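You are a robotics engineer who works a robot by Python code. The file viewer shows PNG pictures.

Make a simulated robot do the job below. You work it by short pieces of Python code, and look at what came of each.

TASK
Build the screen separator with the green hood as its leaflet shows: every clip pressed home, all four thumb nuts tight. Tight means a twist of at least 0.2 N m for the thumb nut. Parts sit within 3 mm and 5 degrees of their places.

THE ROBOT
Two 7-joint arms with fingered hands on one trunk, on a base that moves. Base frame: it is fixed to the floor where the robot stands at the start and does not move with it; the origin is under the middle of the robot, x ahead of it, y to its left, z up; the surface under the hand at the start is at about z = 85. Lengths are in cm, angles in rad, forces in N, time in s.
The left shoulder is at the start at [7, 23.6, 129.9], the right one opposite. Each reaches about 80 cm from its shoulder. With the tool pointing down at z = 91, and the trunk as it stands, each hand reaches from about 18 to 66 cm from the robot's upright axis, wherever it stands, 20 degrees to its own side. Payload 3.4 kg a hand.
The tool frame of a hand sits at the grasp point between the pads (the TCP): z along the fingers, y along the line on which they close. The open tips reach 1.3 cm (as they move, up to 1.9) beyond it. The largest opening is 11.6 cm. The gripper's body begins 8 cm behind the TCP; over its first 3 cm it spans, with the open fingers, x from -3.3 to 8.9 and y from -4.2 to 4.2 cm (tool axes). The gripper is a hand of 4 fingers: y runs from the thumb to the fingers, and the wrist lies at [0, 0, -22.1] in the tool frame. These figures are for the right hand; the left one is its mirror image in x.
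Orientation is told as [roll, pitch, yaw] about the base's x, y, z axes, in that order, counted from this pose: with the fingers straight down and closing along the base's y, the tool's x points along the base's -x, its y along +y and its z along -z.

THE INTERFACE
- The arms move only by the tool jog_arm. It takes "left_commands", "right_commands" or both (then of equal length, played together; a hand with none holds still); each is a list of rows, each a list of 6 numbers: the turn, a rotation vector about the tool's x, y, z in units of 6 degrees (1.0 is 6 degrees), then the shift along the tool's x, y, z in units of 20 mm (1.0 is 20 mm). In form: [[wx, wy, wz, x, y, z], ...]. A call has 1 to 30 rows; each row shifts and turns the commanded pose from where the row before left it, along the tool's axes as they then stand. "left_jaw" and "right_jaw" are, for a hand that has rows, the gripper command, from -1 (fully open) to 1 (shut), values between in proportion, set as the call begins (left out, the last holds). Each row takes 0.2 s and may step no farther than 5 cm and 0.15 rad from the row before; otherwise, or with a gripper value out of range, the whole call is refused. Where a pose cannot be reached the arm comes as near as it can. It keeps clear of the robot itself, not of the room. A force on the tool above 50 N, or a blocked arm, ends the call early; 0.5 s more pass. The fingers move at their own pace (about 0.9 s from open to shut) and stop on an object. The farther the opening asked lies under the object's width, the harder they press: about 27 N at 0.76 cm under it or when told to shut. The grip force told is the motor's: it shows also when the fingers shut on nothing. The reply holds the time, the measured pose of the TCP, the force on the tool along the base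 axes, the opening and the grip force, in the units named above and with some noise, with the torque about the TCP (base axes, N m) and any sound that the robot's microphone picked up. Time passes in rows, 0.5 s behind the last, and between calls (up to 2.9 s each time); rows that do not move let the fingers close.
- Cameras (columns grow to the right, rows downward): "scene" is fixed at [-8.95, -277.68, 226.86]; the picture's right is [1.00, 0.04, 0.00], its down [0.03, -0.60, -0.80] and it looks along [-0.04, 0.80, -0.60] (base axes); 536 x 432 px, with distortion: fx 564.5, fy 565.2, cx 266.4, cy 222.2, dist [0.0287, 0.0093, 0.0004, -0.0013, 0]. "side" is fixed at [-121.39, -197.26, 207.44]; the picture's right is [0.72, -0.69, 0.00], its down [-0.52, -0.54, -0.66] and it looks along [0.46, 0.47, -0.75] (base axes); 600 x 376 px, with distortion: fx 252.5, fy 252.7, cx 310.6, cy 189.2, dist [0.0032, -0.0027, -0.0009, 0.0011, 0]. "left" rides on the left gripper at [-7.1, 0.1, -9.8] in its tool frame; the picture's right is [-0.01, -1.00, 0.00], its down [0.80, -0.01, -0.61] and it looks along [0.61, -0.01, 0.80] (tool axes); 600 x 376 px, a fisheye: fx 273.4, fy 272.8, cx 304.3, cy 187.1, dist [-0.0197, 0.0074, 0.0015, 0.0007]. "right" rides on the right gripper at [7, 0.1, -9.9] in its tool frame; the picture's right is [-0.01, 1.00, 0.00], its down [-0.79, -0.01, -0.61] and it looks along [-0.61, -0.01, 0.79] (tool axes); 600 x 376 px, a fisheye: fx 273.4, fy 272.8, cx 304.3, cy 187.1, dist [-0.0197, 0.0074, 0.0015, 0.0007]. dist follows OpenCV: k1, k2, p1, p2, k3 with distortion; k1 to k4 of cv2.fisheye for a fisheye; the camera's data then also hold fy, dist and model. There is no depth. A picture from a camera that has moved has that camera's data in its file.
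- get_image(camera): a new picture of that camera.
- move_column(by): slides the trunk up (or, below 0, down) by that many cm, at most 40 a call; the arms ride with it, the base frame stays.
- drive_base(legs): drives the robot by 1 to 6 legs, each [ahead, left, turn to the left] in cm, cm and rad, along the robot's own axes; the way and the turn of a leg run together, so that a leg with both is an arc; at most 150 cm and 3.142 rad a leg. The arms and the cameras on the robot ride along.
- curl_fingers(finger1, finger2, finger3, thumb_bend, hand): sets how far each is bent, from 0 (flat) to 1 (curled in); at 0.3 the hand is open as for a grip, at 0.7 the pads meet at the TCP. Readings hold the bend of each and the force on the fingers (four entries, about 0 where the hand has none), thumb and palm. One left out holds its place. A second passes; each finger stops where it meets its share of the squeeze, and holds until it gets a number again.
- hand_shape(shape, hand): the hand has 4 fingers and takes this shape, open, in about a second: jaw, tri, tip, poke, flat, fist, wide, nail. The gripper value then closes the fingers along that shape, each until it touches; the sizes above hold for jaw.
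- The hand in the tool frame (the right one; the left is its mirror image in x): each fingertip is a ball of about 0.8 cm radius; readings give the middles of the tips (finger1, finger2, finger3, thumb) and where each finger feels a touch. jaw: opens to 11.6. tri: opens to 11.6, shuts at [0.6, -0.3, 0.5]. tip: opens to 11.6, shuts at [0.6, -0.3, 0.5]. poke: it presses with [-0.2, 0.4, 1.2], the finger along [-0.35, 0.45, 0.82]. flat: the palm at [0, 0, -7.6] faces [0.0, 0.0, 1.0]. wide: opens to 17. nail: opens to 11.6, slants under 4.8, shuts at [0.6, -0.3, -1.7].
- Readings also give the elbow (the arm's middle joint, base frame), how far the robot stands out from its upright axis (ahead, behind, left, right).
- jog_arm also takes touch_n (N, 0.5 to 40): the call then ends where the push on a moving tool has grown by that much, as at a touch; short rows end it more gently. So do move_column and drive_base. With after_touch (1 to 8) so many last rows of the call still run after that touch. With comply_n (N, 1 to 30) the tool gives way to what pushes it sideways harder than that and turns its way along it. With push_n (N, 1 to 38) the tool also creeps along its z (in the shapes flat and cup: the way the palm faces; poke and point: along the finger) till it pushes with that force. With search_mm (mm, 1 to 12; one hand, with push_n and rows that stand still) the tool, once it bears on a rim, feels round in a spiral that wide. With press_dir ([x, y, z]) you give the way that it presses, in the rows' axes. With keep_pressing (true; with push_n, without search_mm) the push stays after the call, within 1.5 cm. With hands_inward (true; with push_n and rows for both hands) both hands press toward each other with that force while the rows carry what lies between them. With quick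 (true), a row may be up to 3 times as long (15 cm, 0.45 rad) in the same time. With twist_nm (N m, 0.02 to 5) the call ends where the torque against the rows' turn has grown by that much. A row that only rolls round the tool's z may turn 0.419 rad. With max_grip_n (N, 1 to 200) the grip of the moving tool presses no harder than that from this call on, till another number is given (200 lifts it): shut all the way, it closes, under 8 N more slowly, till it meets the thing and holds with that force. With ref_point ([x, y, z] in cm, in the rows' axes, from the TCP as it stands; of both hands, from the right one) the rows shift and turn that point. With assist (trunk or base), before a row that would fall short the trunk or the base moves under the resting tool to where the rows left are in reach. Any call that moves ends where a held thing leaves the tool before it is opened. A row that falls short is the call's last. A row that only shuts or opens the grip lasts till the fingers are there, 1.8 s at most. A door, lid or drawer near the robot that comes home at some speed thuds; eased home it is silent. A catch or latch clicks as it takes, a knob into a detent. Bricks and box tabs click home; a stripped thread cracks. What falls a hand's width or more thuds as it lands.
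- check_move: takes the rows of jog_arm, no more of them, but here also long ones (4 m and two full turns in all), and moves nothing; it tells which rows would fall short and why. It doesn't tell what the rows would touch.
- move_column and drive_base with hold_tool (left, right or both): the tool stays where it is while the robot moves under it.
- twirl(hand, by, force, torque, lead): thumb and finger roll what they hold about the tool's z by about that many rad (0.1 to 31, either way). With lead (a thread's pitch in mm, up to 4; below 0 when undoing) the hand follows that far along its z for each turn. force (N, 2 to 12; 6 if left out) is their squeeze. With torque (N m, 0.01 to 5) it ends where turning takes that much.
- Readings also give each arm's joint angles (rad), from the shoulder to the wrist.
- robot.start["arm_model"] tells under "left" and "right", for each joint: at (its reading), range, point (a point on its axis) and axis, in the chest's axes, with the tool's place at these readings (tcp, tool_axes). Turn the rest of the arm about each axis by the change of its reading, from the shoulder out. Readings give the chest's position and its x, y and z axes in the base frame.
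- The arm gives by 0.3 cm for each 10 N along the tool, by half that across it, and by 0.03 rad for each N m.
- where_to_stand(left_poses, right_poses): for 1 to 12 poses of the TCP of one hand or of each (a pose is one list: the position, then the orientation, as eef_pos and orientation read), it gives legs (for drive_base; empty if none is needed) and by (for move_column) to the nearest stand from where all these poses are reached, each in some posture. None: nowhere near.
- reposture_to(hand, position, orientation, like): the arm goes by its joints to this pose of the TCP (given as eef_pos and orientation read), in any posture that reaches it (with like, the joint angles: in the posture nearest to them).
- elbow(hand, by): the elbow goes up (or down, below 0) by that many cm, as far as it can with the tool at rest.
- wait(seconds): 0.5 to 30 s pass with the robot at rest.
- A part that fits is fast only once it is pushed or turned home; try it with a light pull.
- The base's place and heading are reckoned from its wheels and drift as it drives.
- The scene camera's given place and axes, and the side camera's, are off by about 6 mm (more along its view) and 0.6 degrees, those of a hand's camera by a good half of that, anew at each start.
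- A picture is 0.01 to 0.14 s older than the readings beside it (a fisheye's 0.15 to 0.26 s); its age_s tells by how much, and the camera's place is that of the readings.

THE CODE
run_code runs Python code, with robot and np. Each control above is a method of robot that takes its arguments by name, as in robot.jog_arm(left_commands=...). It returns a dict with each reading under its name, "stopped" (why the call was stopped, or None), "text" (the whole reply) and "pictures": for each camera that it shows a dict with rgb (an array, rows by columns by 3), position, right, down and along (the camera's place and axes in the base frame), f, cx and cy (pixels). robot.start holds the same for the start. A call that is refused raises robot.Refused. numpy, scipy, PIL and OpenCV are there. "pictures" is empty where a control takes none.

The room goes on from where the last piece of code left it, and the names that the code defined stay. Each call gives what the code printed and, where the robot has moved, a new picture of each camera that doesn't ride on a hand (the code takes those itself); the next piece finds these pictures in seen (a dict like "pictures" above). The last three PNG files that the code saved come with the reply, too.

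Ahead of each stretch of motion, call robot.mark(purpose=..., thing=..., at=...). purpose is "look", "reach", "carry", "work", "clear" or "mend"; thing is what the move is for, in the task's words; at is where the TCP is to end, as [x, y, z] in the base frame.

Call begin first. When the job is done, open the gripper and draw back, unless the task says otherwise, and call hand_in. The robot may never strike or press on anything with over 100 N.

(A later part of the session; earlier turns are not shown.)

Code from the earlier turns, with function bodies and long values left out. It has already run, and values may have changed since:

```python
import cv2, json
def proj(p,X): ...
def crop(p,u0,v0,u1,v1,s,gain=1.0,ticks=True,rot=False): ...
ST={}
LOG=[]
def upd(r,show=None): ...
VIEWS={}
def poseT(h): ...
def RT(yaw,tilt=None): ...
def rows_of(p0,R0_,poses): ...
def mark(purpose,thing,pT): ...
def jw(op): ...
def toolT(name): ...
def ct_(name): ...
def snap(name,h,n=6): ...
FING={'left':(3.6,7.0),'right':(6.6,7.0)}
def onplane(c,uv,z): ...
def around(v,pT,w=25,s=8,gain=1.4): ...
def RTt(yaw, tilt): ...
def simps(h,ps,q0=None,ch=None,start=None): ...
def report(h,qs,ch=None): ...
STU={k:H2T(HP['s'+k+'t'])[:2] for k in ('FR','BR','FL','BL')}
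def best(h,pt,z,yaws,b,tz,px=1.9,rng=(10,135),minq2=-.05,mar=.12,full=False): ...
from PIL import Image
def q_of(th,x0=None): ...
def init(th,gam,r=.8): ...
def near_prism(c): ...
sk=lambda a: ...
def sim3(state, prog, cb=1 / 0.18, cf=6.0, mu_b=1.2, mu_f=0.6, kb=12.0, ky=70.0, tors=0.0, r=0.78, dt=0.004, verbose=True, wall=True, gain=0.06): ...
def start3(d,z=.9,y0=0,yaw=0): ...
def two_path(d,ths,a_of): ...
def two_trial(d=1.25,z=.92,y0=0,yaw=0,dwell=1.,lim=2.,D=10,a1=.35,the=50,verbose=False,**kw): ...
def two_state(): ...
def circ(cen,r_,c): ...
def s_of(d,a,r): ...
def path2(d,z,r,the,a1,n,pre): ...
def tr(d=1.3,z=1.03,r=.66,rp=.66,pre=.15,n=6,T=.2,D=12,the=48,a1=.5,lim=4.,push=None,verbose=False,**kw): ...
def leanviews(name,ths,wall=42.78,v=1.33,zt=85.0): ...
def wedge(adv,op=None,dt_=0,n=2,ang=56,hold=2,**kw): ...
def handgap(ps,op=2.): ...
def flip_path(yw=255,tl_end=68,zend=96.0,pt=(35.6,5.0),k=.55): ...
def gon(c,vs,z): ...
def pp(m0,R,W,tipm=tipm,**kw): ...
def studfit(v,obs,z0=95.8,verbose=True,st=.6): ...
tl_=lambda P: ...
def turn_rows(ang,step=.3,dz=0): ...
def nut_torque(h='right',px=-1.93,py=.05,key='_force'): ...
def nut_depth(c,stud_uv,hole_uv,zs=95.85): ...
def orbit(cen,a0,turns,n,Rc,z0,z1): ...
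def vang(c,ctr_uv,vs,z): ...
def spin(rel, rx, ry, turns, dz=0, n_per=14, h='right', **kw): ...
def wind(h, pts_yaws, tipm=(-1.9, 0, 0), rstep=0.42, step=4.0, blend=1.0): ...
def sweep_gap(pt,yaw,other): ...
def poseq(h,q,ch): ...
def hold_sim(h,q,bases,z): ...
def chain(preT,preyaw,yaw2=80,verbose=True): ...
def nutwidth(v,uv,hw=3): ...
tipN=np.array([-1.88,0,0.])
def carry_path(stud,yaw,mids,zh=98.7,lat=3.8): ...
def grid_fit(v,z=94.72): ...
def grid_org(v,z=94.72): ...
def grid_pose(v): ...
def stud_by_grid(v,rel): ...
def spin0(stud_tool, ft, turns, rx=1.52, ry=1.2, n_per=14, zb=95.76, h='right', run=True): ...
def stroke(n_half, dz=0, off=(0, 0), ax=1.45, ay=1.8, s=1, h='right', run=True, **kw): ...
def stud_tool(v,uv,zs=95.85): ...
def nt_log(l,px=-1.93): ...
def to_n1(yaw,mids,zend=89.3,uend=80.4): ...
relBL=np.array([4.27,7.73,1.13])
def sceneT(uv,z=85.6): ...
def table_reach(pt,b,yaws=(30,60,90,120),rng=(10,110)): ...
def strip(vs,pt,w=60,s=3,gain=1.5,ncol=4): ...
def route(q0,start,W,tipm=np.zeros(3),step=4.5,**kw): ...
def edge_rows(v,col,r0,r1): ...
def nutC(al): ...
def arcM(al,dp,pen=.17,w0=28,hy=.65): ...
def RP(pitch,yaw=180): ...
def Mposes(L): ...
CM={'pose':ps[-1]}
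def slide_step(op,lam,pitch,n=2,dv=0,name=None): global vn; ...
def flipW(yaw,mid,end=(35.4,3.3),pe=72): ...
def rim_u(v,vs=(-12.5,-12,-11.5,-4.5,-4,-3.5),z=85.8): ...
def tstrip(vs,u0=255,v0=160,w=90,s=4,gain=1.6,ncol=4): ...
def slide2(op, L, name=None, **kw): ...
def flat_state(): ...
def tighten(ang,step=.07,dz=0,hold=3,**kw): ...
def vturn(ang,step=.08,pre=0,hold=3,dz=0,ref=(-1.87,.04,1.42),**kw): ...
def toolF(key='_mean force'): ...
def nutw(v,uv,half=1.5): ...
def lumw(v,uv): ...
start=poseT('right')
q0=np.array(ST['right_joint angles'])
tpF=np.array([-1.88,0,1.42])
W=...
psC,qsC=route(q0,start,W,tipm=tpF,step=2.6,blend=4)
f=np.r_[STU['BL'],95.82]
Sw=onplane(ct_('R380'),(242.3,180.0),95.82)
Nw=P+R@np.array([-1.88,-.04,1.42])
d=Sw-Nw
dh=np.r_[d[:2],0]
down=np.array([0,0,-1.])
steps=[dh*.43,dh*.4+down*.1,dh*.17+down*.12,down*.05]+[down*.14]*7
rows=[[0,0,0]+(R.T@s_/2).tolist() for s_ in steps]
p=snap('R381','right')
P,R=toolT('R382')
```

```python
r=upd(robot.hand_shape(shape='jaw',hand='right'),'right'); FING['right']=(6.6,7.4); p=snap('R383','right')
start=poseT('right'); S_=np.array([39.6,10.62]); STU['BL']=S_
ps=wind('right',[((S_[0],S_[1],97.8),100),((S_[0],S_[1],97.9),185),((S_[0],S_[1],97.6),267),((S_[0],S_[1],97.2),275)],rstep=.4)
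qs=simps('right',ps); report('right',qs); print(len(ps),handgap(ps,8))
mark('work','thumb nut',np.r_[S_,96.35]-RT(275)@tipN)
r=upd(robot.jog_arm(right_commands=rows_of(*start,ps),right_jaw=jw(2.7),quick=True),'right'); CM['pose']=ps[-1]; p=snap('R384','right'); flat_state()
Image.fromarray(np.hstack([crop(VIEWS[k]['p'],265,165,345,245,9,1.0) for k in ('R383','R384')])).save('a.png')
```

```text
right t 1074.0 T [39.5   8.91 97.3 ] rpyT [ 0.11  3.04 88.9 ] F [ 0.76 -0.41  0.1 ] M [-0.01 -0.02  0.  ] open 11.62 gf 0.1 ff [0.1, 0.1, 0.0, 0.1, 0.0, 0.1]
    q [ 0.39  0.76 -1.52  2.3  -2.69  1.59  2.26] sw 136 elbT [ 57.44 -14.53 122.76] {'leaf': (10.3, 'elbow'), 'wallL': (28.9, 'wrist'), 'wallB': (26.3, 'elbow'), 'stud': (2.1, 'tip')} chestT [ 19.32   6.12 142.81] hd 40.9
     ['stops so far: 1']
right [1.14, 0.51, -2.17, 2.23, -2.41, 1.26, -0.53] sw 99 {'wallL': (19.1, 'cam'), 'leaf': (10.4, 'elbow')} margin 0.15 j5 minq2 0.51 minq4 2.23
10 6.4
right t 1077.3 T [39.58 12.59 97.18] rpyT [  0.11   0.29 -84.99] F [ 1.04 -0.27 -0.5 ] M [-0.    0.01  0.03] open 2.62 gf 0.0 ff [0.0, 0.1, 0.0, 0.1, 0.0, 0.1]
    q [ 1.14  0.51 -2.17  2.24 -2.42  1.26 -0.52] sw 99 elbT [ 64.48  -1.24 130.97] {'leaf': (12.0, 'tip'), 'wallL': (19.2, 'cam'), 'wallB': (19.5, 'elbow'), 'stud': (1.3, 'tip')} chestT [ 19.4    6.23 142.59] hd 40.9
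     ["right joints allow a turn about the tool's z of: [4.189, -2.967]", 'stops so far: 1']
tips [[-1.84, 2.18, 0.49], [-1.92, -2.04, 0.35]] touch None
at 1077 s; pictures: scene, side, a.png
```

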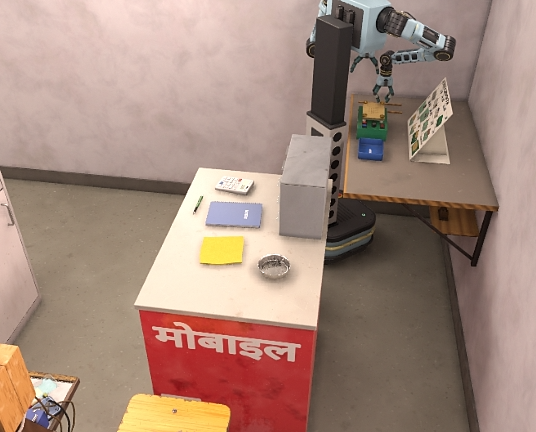

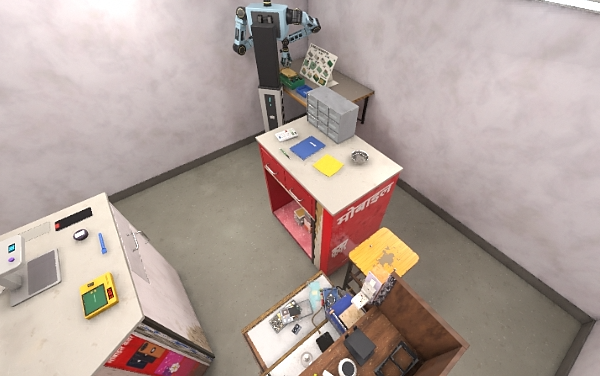

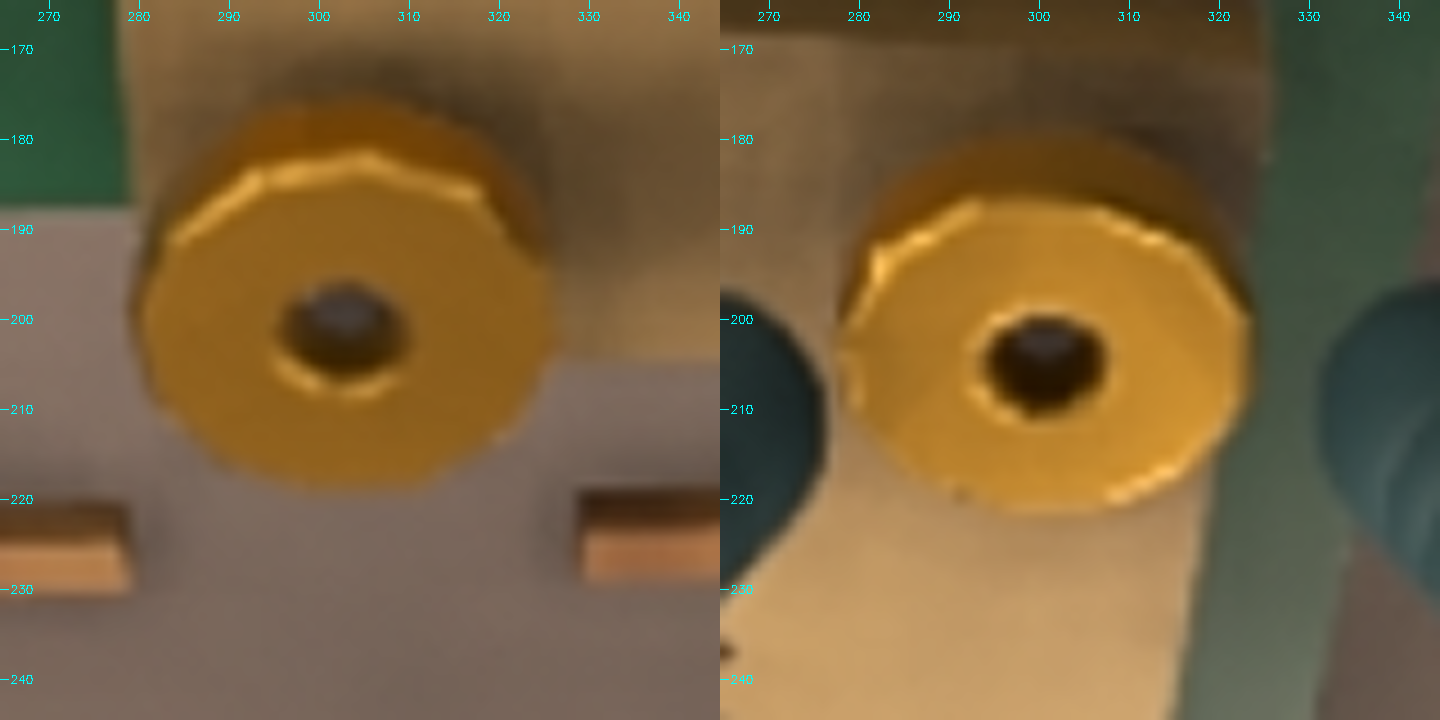

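```python
s=stud_tool('R384',(300.8,205.2),96.14); print(s,toolT('R384')[0])
off=(s[0]+1.9,s[1]-.03); print(off)
r=stroke(5,dz=.78,off=off,ax=1.5,ay=1.9,s=1); flat_state(); snap('R385','right')
if np.linalg.norm(ST['right_force'])<5:
    r=stroke(5,dz=.08,off=(0,.1),ax=1.5,ay=1.9,s=-1); flat_state(); snap('R386','right')
Image.fromarray(np.hstack([crop(VIEWS[k]['p'],280,190,330,240,14,1.0) for k in ('R385','R386') if k in VIEWS])).save('a.png')
```

```text
[-1.9  -0.12  1.04] [39.52 12.57 97.19]
(np.float64(0.003867068821594266), np.float64(-0.15155507590875672))
right t 1083.5 T [39.26 12.5  96.34] rpyT [  0.11   0.29 -84.99] F [ 0.16  0.32 -0.5 ] M [-0.01  0.01 -0.02] open 2.6 gf 0.1 ff [0.0, 0.1, 0.1, 0.0, 0.1, 0.1]
    q [ 1.14  0.49 -2.2   2.22 -2.43  1.24 -0.5 ] sw 98 elbT [ 63.68  -0.65 130.48] {'leaf': (11.8, 'tip'), 'wallL': (19.2, 'cam'), 'wallB': (19.7, 'elbow'), 'stud': (0.9, 'tip')} chestT [ 19.45   6.21 142.63] hd 40.9
     ["right joints allow a turn about the tool's z of: [4.189, -2.967]", 'stops so far: 1']
tips [[-1.84, 2.18, 0.49], [-1.95, -2.09, 0.5]] touch None
right t 1089.8 T [39.48 12.49 96.28] rpyT [  0.17   0.11 -85.1 ] F [-0.67  0.52 -1.1 ] M [ 0.03 -0.01  0.  ] open 2.65 gf 0.0 ff [0.0, 0.1, 0.0, 0.0, 0.1, 0.0]
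    q [ 1.16  0.48 -2.22  2.21 -2.42  1.21 -0.49] sw 96 elbT [ 63.68  -0.35 131.11] {'leaf': (11.6, 'tip'), 'wallL': (19.1, 'cam'), 'wallB': (19.7, 'elbow'), 'stud': (1.0, 'tip')} chestT [ 19.36   6.3  142.75] hd 40.9
     ["right joints allow a turn about the tool's z of: [4.189, -2.793]", 'stops so far: 1']
tips [[-1.84, 2.18, 0.49], [-1.85, -2.23, 0.54]] touch None
at 1090 s; pictures: scene, side, a.png
```

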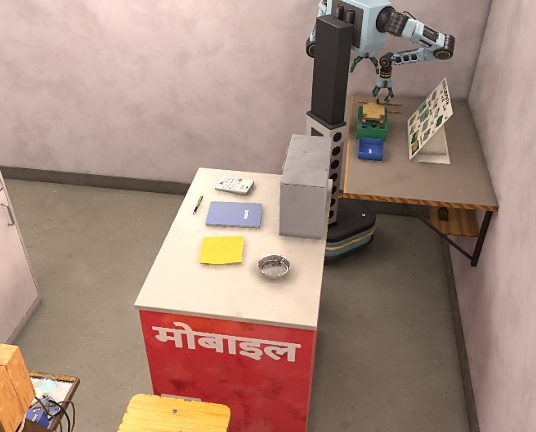

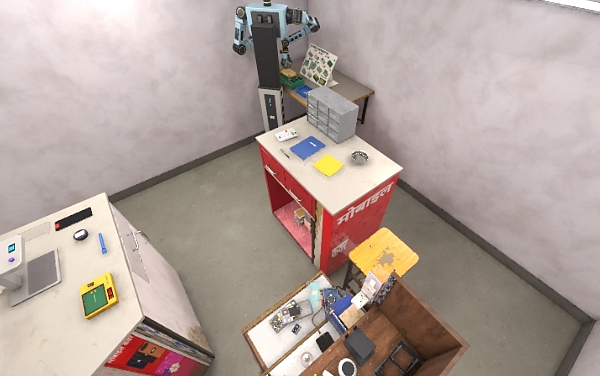

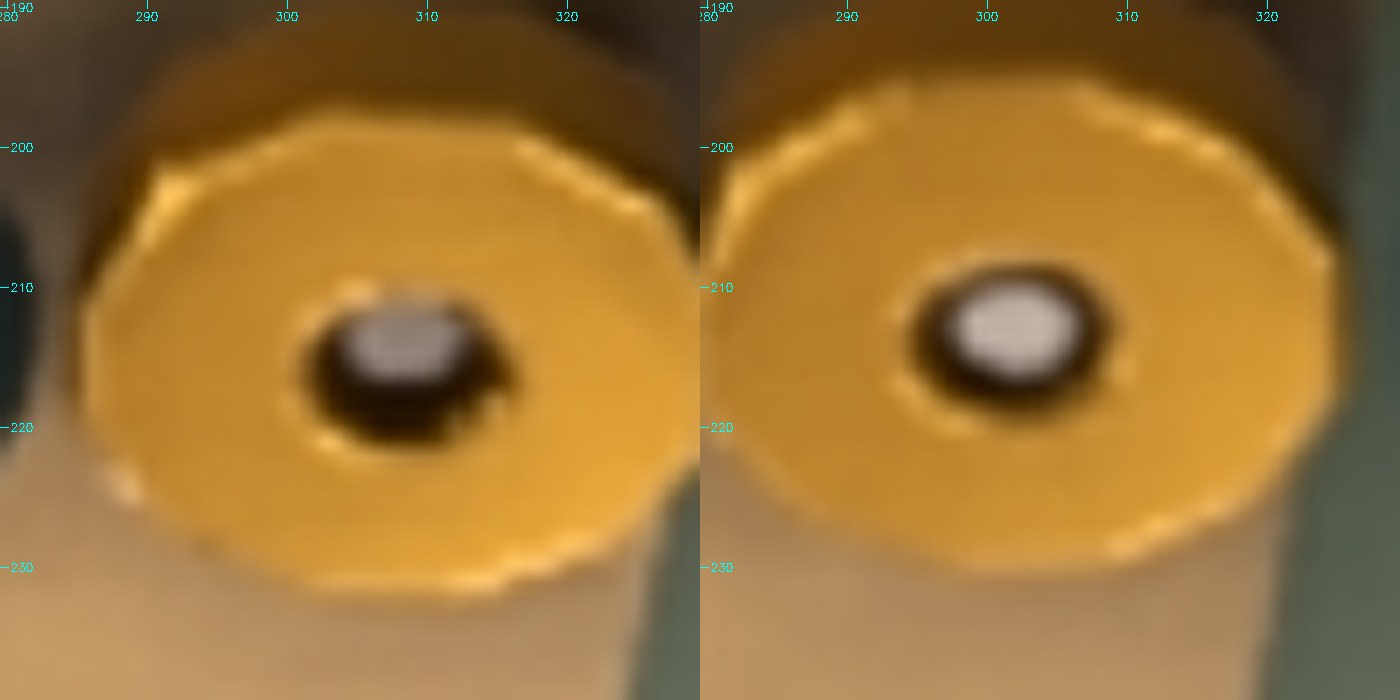

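```python
s=stud_tool('R386',(302,213),95.82); print(s,toolT('R386')[0])
r=stroke(5,dz=.06,off=(-.05,-.1),ax=1.5,ay=1.9,s=1); flat_state(); snap('R387','right')
if np.linalg.norm(ST['right_force'])<5:
    r=stroke(3,dz=.02,off=(0,.1),ax=1.5,ay=1.9,s=-1); flat_state(); snap('R388','right')
Image.fromarray(np.hstack([crop(VIEWS[k]['p'],278,188,330,240,14,1.0) for k in ('R387','R388') if k in VIEWS])).save('a.png')
```

```text
[-1.86 -0.06  0.41] [39.47 12.58 96.24]
right t 1096.2 T [39.43 12.38 96.23] rpyT [  0.11   0.23 -84.99] F [0.09 0.11 0.  ] M [-0.    0.02 -0.01] open 2.68 gf 0.2 ff [0.0, 0.1, 0.1, 0.0, 0.0, 0.0]
    q [ 1.17  0.46 -2.24  2.21 -2.42  1.21 -0.47] sw 96 elbT [ 63.73   0.17 131.25] {'leaf': (11.7, 'tip'), 'wallL': (19.5, 'cam'), 'wallB': (19.7, 'elbow'), 'stud': (0.9, 'tip')} chestT [ 19.44   6.08 142.67] hd 40.9
     ["right joints allow a turn about the tool's z of: [4.189, -2.967]", 'stops so far: 1']
tips [[-1.84, 2.18, 0.49], [-1.83, -2.1, 0.47]] touch None
right t 1100.5 T [39.51 12.42 96.21] rpyT [  0.11   0.11 -84.99] F [-0.2  -1.64  0.6 ] M [-0.02  0.03 -0.03] open 2.61 gf 0.0 ff [0.0, 0.0, 0.0, 0.1, 0.0, 0.1]
    q [ 1.19  0.46 -2.25  2.2  -2.41  1.19 -0.47] sw 94 elbT [ 63.84   0.43 131.7 ] {'leaf': (11.6, 'tip'), 'wallL': (19.3, 'cam'), 'wallB': (19.7, 'elbow'), 'stud': (1.0, 'tip')} chestT [ 19.27   6.2  142.81] hd 40.9
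     ["right joints allow a turn about the tool's z of: [4.189, -2.793]", 'stops so far: 1']
tips [[-1.84, 2.04, 0.59], [-1.91, -2.26, 0.43]] touch None
at 1100 s; pictures: scene, side, a.png
```

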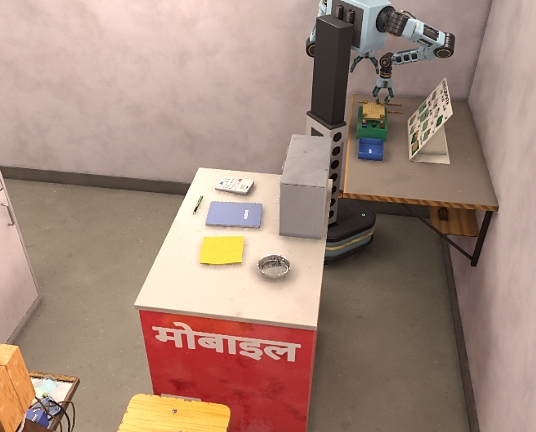

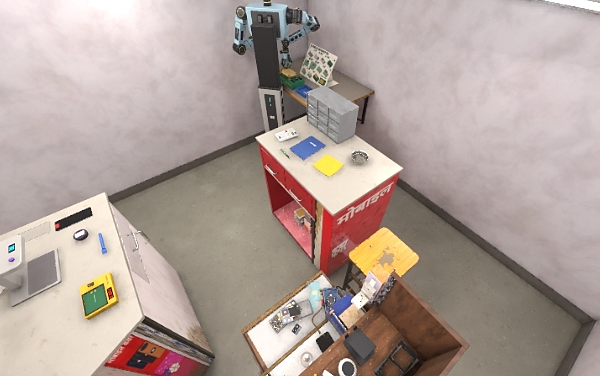

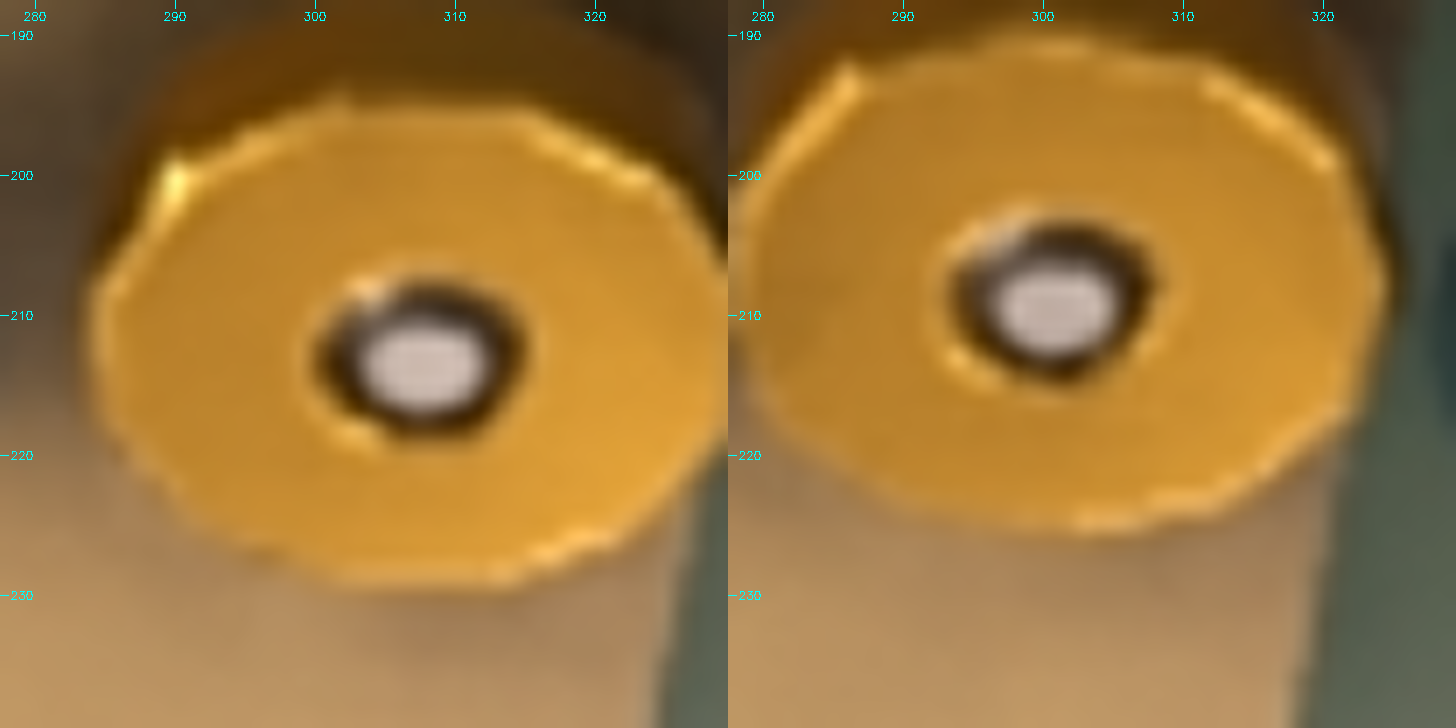

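```python
c=ct_('R388'); s=stud_tool('R388',(300.8,208.8),95.75); print(s,toolT('R388')[0])
vang(c,(300.8,208.8),[(299.5,190),(286,192.5),(312,192.3),(321.5,199),(325,208),(322,217.5),(313,224)],95.75)
P,R=poseT('right'); Sg=(P+R@s)*.6+np.r_[39.55,10.62,95.75]*.4; Sg[2]=95.75; print(Sg)
R1=RTt(289,3.3); tg=Sg-R1@np.array([-1.8,0,1.28]); print(tg,handgap([(tg,R1)],11.6)); mark('reach','thumb nut',tg)
ps=[(P+[0,0,.55],RTt(278,1)),((P+tg)/2+[0,0,.6],RTt(284,2.5)),(tg,R1)]
r=upd(robot.jog_arm(right_commands=rows_of(P,R,ps)+[[0]*6],right_jaw=-1.),'right'); p=snap('R389','right')
Image.fromarray(tstrip(['R260','R371','R389'],ncol=3,s=6,gain=1.)).save('a.png')
```

```text
[-1.65 -0.12  0.49] [39.48 12.49 96.24]
[7. 8. 7. 7. 7. 5. 5.] [1.18 1.24 1.16 1.17 1.19 1.23 1.24]
[39.54 10.71 95.75]
[38.98 12.34 97.13] 5.9
right t 1101.6 T [39.15 12.33 97.18] rpyT [  0.29   3.27 -70.72] F [-0.17 -1.03 -0.7 ] M [-0.01 -0.01 -0.02] open 11.6 gf 0.1 ff [0.0, 0.0, 0.0, 0.0, 0.0, 0.0]
    q [ 1.25  0.45 -2.31  2.27 -2.47  1.14 -0.63] sw 91 elbT [ 64.42   0.57 132.91] {'leaf': (12.3, 'tip'), 'wallL': (20.4, 'cam'), 'wallB': (19.2, 'elbow'), 'stud': (1.1, 'tip')} chestT [ 19.32   6.21 142.81] hd 40.9
     ["right joints allow a turn about the tool's z of: [4.363, -2.618]", 'stops so far: 1']
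at 1102 s; pictures: scene, side, a.png
```

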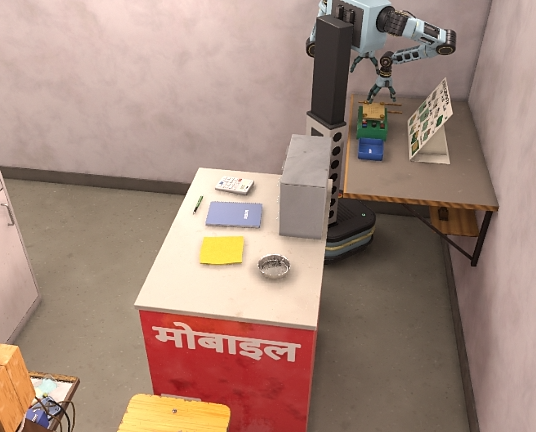

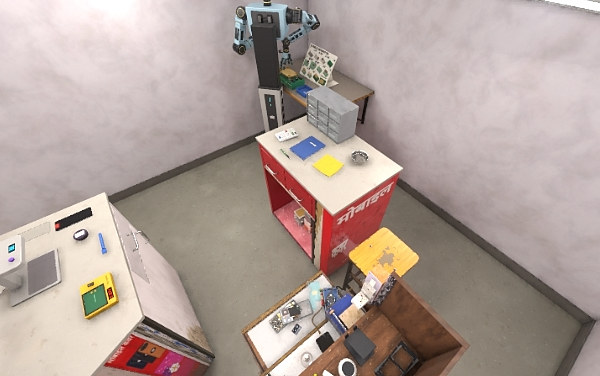

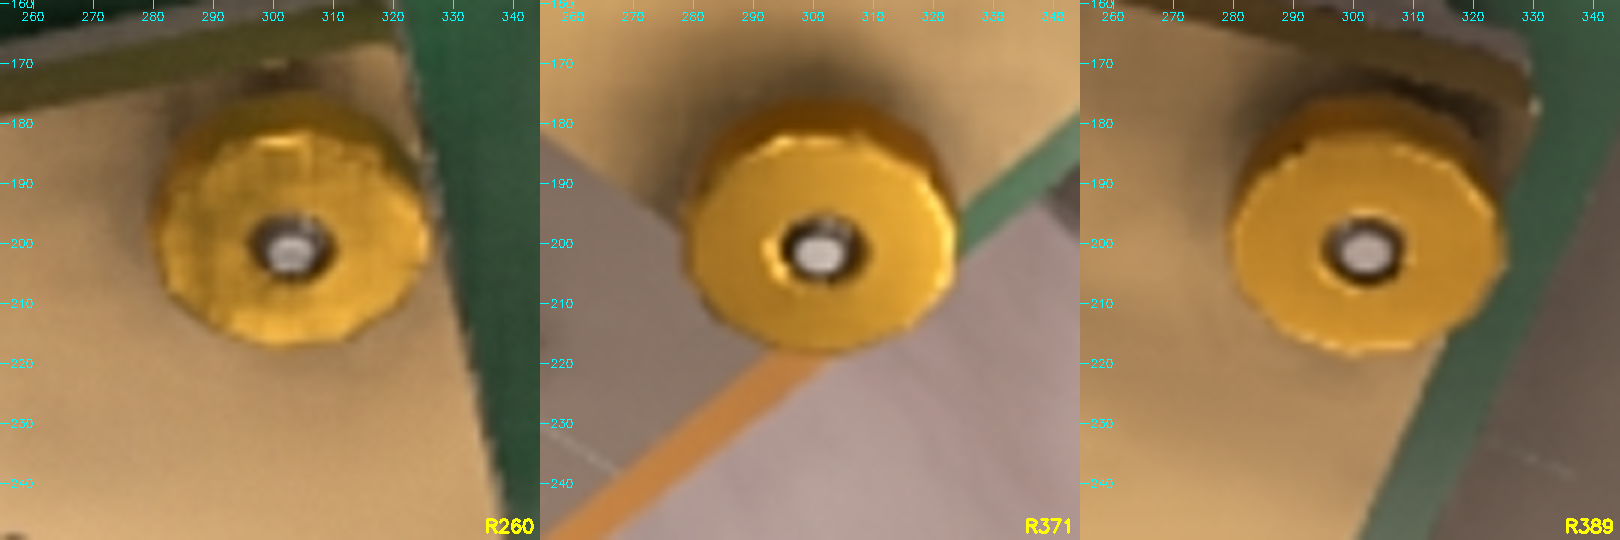

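```python
mark('work','thumb nut',np.r_[STU['BL'],97.15]-RT(160)@tipN)
r=upd(robot.hand_shape(shape='flat',hand='right')); FING['right']=(3.2,5.9); flat_state()
r=upd(robot.jog_arm(right_commands=[[0]*6]*8)); F=toolF(); print(ST['time'],F.round(1),ST['right_finger forces'],ST['right_moment']); flat_state()
if min(ST['right_finger forces'][1:3])>8 and abs(F[0])<3:
    r=vturn(1.5,step=.1,hold=0,twist_nm=.27,ref=(-1.85,-.03,1.42)); print(toolF('_force').round(1))
```

```text
tips [[-1.95, 1.81, 1.45], [-1.88, -1.79, 1.38]] touch [None, [-1.83, 1.21, 1.44], [-1.9, -1.22, 1.31], None]
1104.7 [ 0.2  0.1 -0.3] [0.0, 4.9, 5.7, 0.0, 0.0, 0.0] [-0.03, 0.03, -0.02]
tips [[-1.94, 1.45, 1.41], [-1.91, -1.37, 1.35]] touch [None, [-1.93, 1.14, 1.41], [-1.9, -1.25, 1.41], None]
at 1105 s; pictures: scene, side
```

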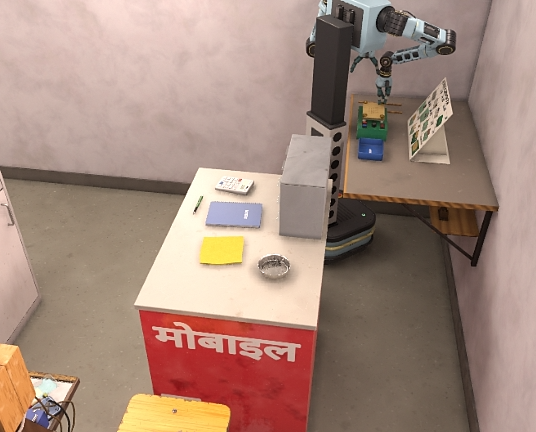

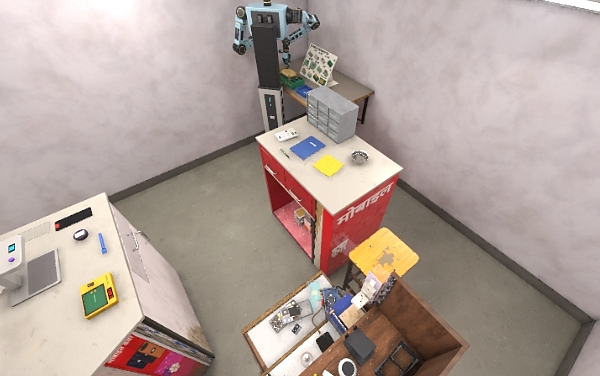

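```python
r=upd(robot.wait(seconds=4.5)); F=toolF(); print(ST['time'],F.round(1),ST['right_finger forces'],ST['right_moment']); flat_state()
if min(ST['right_finger forces'][1:3])>12 and abs(F[0])<3:
    r=vturn(1.5,step=.1,hold=0,twist_nm=.27,ref=(-1.85,-.03,1.42)); print(toolF('_force').round(1))
```

```text
1109.2 [ 0.  -1.1 -0.2] [0.1, 14.5, 15.1, 0.0, 0.1, 0.0] [0.0, 0.0, -0.03]
tips [[-1.93, 1.31, 1.41], [-1.91, -1.33, 1.43]] touch [None, [-1.96, 1.14, 1.45], [-1.94, -1.23, 1.4], None]
right t 1112.8 T [40.53 12.06 97.01] rpyT [   0.      2.86 -128.59] F [ 0.12  1.43 -0.4 ] M [ 0.02 -0.01 -0.03] open 0.0 gf 0.1 ff [0.0, 4.2, 5.1, 0.0, 0.0, 0.0]
    q [ 1.02  0.62 -2.09  2.27 -2.54  1.32  0.16] sw 106 elbT [ 63.67  -4.99 128.98] {'leaf': (12.1, 'elbow'), 'wallL': (22.0, 'cam'), 'wallB': (19.8, 'elbow'), 'stud': (2.0, 'tip')} chestT [ 19.42   6.25 142.59] hd 40.9
    STOPPED: stopped in row 12 (right hand): the torque grew by the amount asked; the commanded pose is now the measured one
     ['right_touch: [-, [-1.85, 1.16, 1.44], [-1.66, -1.07, 1.38], -]', "right joints allow a turn about the tool's z of: [3.316, -3.665]", 'stops so far: 1', 'stopped in row 12 (right hand): the torque grew by the amount asked; the commanded pose is now the measured one']
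tips [[-1.84, 1.39, 1.39], [-1.93, -1.37, 1.37]] touch [None, [-1.85, 1.16, 1.44], [-1.66, -1.07, 1.38], None]
torque -0.015 
[ 1.2 -0.8  0.5]
at 1113 s; pictures: scene, side
```

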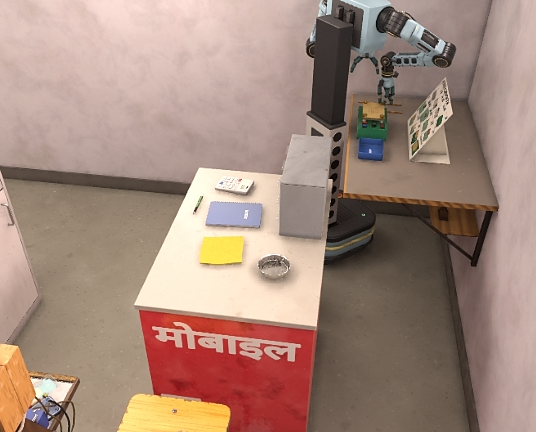

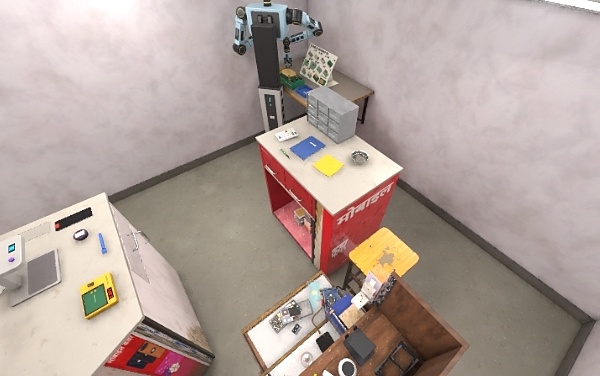

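```python
r=upd(robot.hand_shape(shape='jaw',hand='right'),'right'); FING['right']=(6.6,7.4); p=snap('R390','right')
Image.fromarray(np.hstack([crop(VIEWS[k]['p'],270,168,335,233,11,1.0) for k in ('R389','R390')])).save('a.png')
```

```text
right t 1113.7 T [40.5  12.1  97.04] rpyT [   0.      3.04 -128.54] F [-0.45  0.35 -0.4 ] M [ 0.    0.   -0.01] open 11.59 gf 0.0 ff [0.0, 0.0, 0.0, 0.0, 0.1, 0.2]
    q [ 1.02  0.62 -2.09  2.27 -2.54  1.33  0.16] sw 106 elbT [ 63.71  -4.85 129.11] {'leaf': (12.1, 'elbow'), 'wallL': (21.9, 'cam'), 'wallB': (19.8, 'elbow'), 'stud': (1.9, 'tip')} chestT [ 19.4    6.24 142.6 ] hd 40.9
     ['stops so far: 1']
at 1114 s; pictures: scene, side, a.png
```

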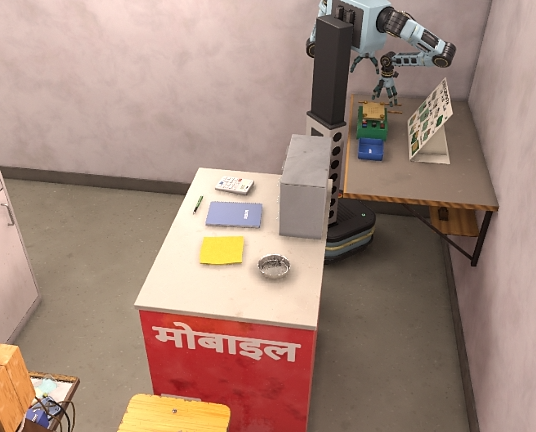

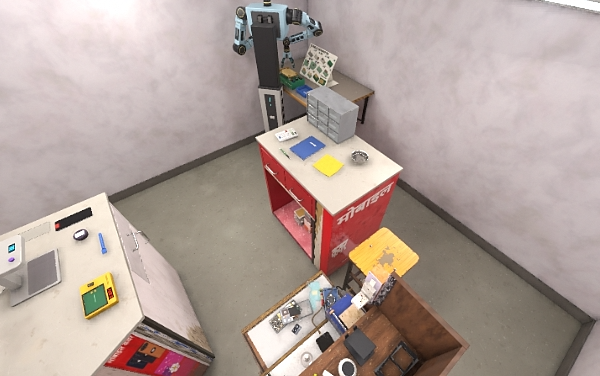

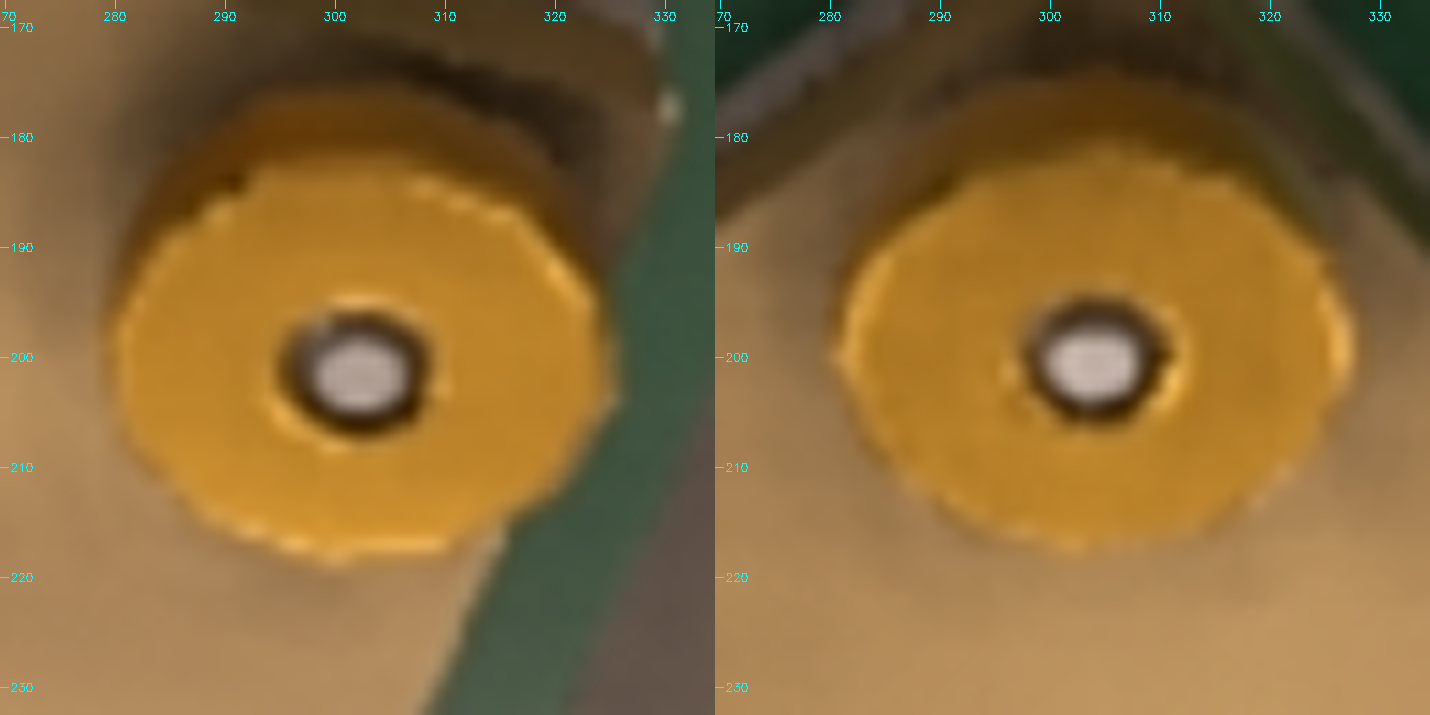

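```python
c=ct_('R390'); s=stud_tool('R390',(304.3,200.3),95.74); print(s,toolT('R390')[0])
vang(c,(304.3,200.3),[(305.5,180.7),(292,184),(316.5,184.3),(324.5,191.5),(328,200.5),(280.7,200),(283.5,190.5),(303,217.5)],95.74)
P,R=poseT('right'); Sg=P+R@s
R1=RTt(243,3.3); tg=Sg-R1@np.array([-1.8,0,1.31]); mark('mend','thumb nut',tg)
ps=[((P+tg)/2,RTt(237,3.2)),(tg,R1)]
r=upd(robot.jog_arm(right_commands=rows_of(P,R,ps)),'right'); p=snap('R391','right')
Image.fromarray(tstrip(['R371','R389','R391'],ncol=3,s=6,gain=1.)).save('a.png')
```

```text
[-1.76  0.06  1.28] [40.51 12.05 97.11]
[18. 22. 20. 20. 20. 20. 20. 18.] [1.21 1.19 1.17 1.16 1.23 1.22 1.22 1.18]
right t 1114.5 T [40.38 12.09 97.15] rpyT [   0.23    3.09 -117.19] F [ 0.51 -0.04  0.4 ] M [-0.01 -0.04  0.02] open 11.58 gf 0.0 ff [0.0, 0.0, 0.0, 0.1, 0.0, 0.0]
    q [ 1.07  0.59 -2.13  2.27 -2.53  1.3   0.  ] sw 103 elbT [ 63.97  -4.08 129.38] {'leaf': (11.3, 'tip'), 'wallL': (20.9, 'cam'), 'wallB': (19.5, 'elbow'), 'stud': (3.0, 'tip')} chestT [ 19.41   6.25 142.6 ] hd 40.9
     ["right joints allow a turn about the tool's z of: [3.491, -3.491]", 'stops so far: 1']
at 1114 s; pictures: scene, side, a.png
```

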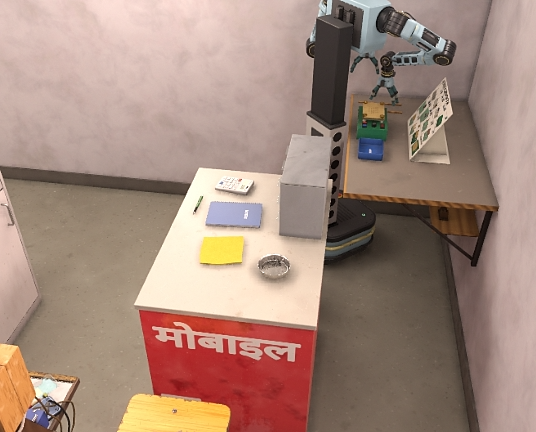

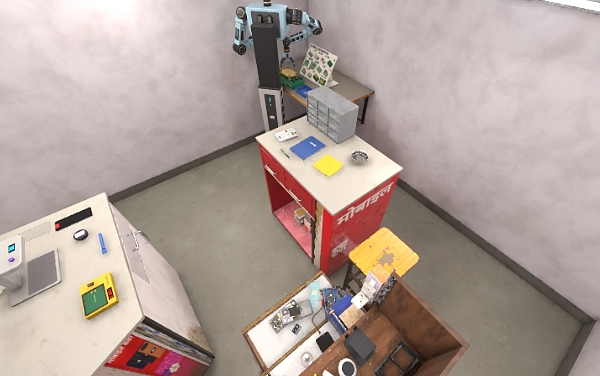

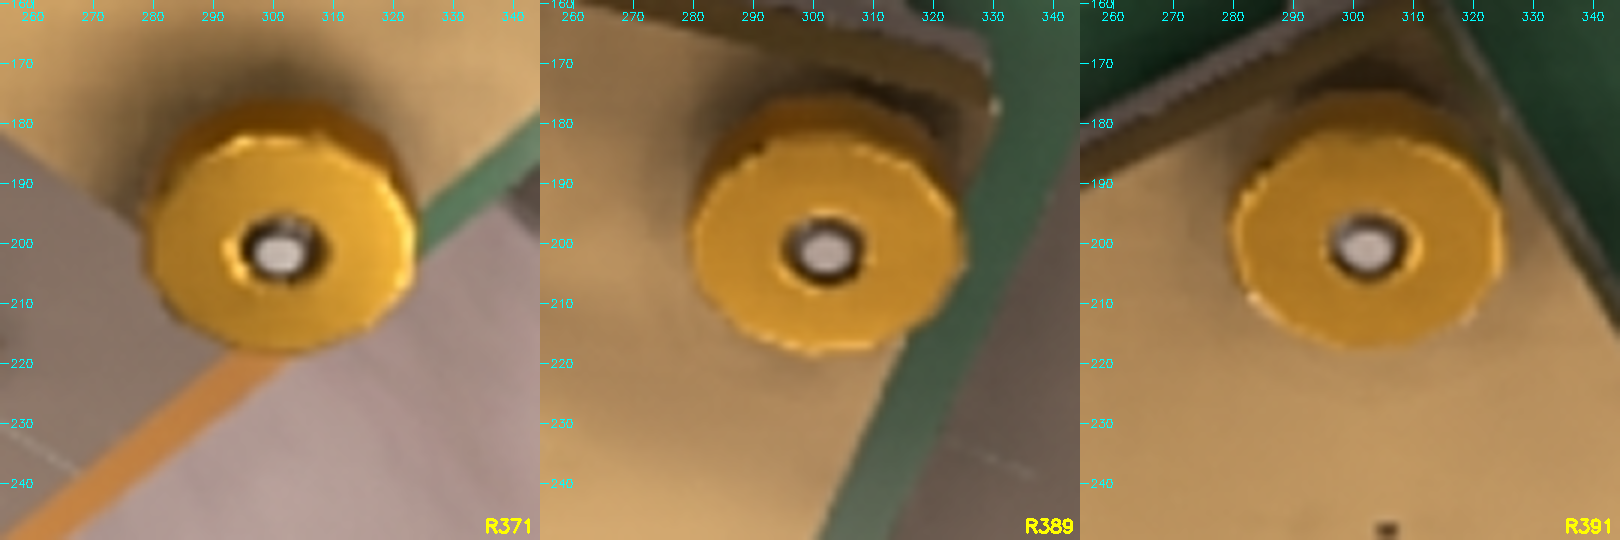

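```python
mark('work','thumb nut',np.r_[STU['BL'],97.15]-RT(200)@tipN)
r=upd(robot.hand_shape(shape='flat',hand='right')); FING['right']=(3.2,5.9); flat_state(); print(ST['right_finger forces'])
r=upd(robot.jog_arm(right_commands=[[0]*6]*5)); F=toolF(); print(ST['time'],F.round(1),ST['right_finger forces'],ST['right_moment']); flat_state()
sq=min(ST['right_finger forces'][1:3])
r=upd(robot.wait(seconds=float(np.clip((18-sq)/(3.8 if sq>7 else 2.2),.5,7)))); F=toolF(); print(ST['time'],F.round(1),ST['right_finger forces'],ST['right_moment']); flat_state()
```

```text
tips [[-1.88, 1.76, 1.46], [-1.88, -1.78, 1.37]] touch [None, [-1.77, 1.09, 1.4], [-1.83, -1.2, 1.43], None]
[0.0, 2.8, 2.9, 0.0, 0.0, 0.0]
1117.0 [-0.3 -1.  -0. ] [0.0, 7.7, 9.5, 0.0, 0.1, 0.1] [0.03, 0.0, -0.09]
tips [[-1.91, 1.74, 1.43], [-1.91, -1.75, 1.4]] touch [None, [-1.76, 1.26, 1.42], [-1.94, -1.12, 1.41], None]
1119.7 [-0.3 -0.7  0.4] [0.0, 20.5, 21.0, 0.0, 0.1, 0.0] [0.0, -0.04, -0.1]
tips [[-1.96, 1.69, 1.43], [-1.91, -1.75, 1.4]] touch [None, [-1.82, 1.26, 1.36], [-1.88, -1.17, 1.43], None]
at 1120 s; pictures: scene, side
```

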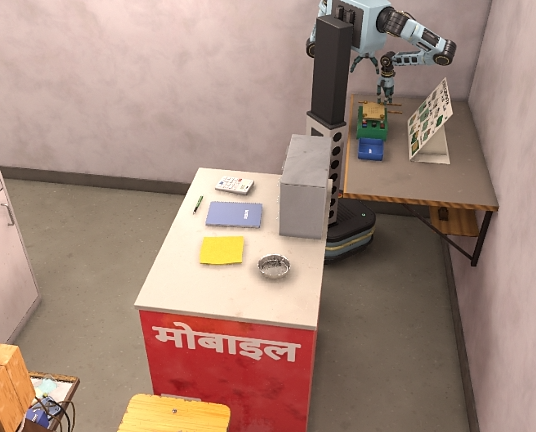

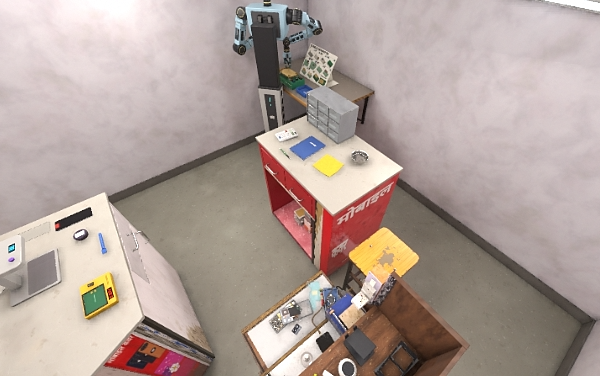

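```python
r=vturn(1.2,step=.09,hold=0,twist_nm=.36,ref=(-1.85,-.01,1.42)); print(toolF('_force').round(1))
```

```text
right t 1121.5 T [40.92 11.83 97.11] rpyT [  -0.06    3.04 -137.07] F [-0.57 -0.27  0.  ] M [-0.04  0.01  0.34] open 0.0 gf 0.1 ff [0.1, 24.7, 24.6, 0.0, 0.0, 0.0]
    q [ 0.98  0.65 -2.05  2.27 -2.56  1.35  0.27] sw 108 elbT [ 63.99  -6.01 128.4 ] {'leaf': (11.7, 'elbow'), 'wallL': (22.9, 'cam'), 'wallB': (20.1, 'elbow'), 'stud': (2.0, 'tip')} chestT [ 19.36   6.19 142.7 ] hd 40.9
    STOPPED: stopped in row 6 (right hand): the torque grew by the amount asked; the commanded pose is now the measured one
     ['right_touch: [-, [-1.95, 1.16, 1.4], [-1.74, -1.22, 1.44], -]', "right joints allow a turn about the tool's z of: [3.142, -3.84]", 'stops so far: 1', 'stopped in row 6 (right hand): the torque grew by the amount asked; the commanded pose is now the measured one']
tips [[-1.96, 1.69, 1.43], [-1.91, -1.75, 1.4]] touch [None, [-1.95, 1.16, 1.4], [-1.74, -1.22, 1.44], None]
torque 0.344 
[-0.6 -0.2 -0. ]
at 1121 s; pictures: scene, side
```

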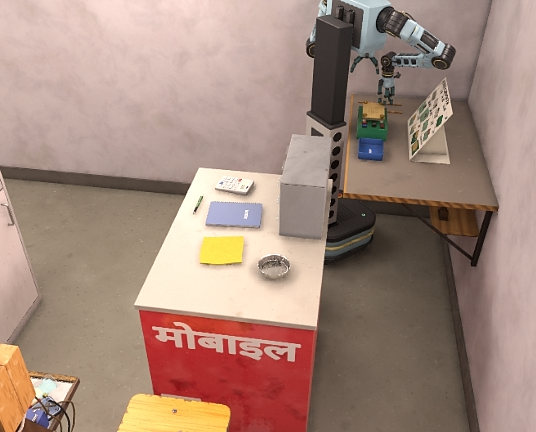

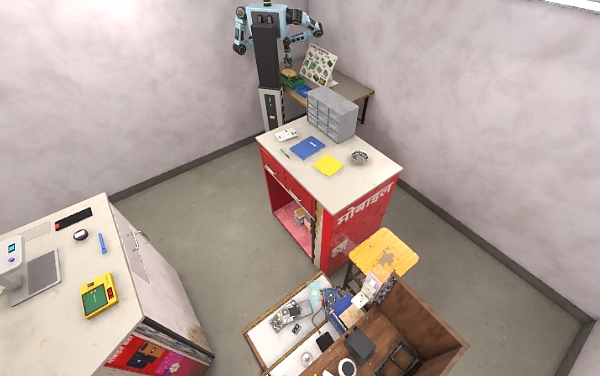

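```python
mark('clear','thumb nut',poseT('right')[0])
r=upd(robot.hand_shape(shape='jaw',hand='right'),'right'); FING['right']=(6.6,7.4); p=snap('R392','right')
Image.fromarray(crop(p,270,168,335,233,11,1.0)).save('a.png')
print([l for L_ in LOG[-60:] for l in L_.get('text','').split('\n') if 'sound' in l or 'heard' in l or 'crack' in l])
bnow=(19.4,6.2,40.9)
for b in (bnow,(19.4,2,38),(20,-1.8,35)):
    print(b,[(y,best('right',STU['FR'],97.1,(y,),b,142.6,rng=(20,160),minq2=-.3,mar=.03,full=True)) and (y,(lambda o:None if o is None else (o[0],o[2],round(o[3][3],2)))(best('right',STU['FR'],97.1,(y,),b,142.6,rng=(20,160),minq2=-.3,mar=.03,full=True))) for y in (120,150,180,210,240)])
```

```text
right t 1122.4 T [40.93 11.87 97.1 ] rpyT [  -0.17    3.15 -137.7 ] F [-0.66  0.42  0.4 ] M [ 0.   -0.01  0.01] open 11.59 gf 0.0 ff [0.1, 0.0, 0.0, 0.0, 0.0, 0.1]
    q [ 0.98  0.65 -2.05  2.27 -2.56  1.35  0.28] sw 108 elbT [ 63.59  -6.03 128.38] {'leaf': (11.7, 'elbow'), 'wallL': (22.9, 'cam'), 'wallB': (20.1, 'elbow'), 'stud': (2.0, 'tip')} chestT [ 19.36   6.23 142.7 ] hd 40.9
     ['stops so far: 1']
[]
(19.4, 6.2, 40.9) [(120, None), (150, None), (180, None), (210, None), (240, None)]
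(19.4, 2, 38) [(120, (10.3, 135, np.float64(2.39))), (150, (10.6, 135, np.float64(2.39))), (180, (10.9, 135, np.float64(2.39))), (210, None), (240, None)]
(20, -1.8, 35) [(120, (14.7, 105, np.float64(2.31))), (150, (15.2, 105, np.float64(2.31))), (180, (15.6, 105, np.float64(2.33))), (210, (12.2, 120, np.float64(2.35))), (240, (12.2, 120, np.float64(2.37)))]
at 1122 s; pictures: scene, side, a.png
```

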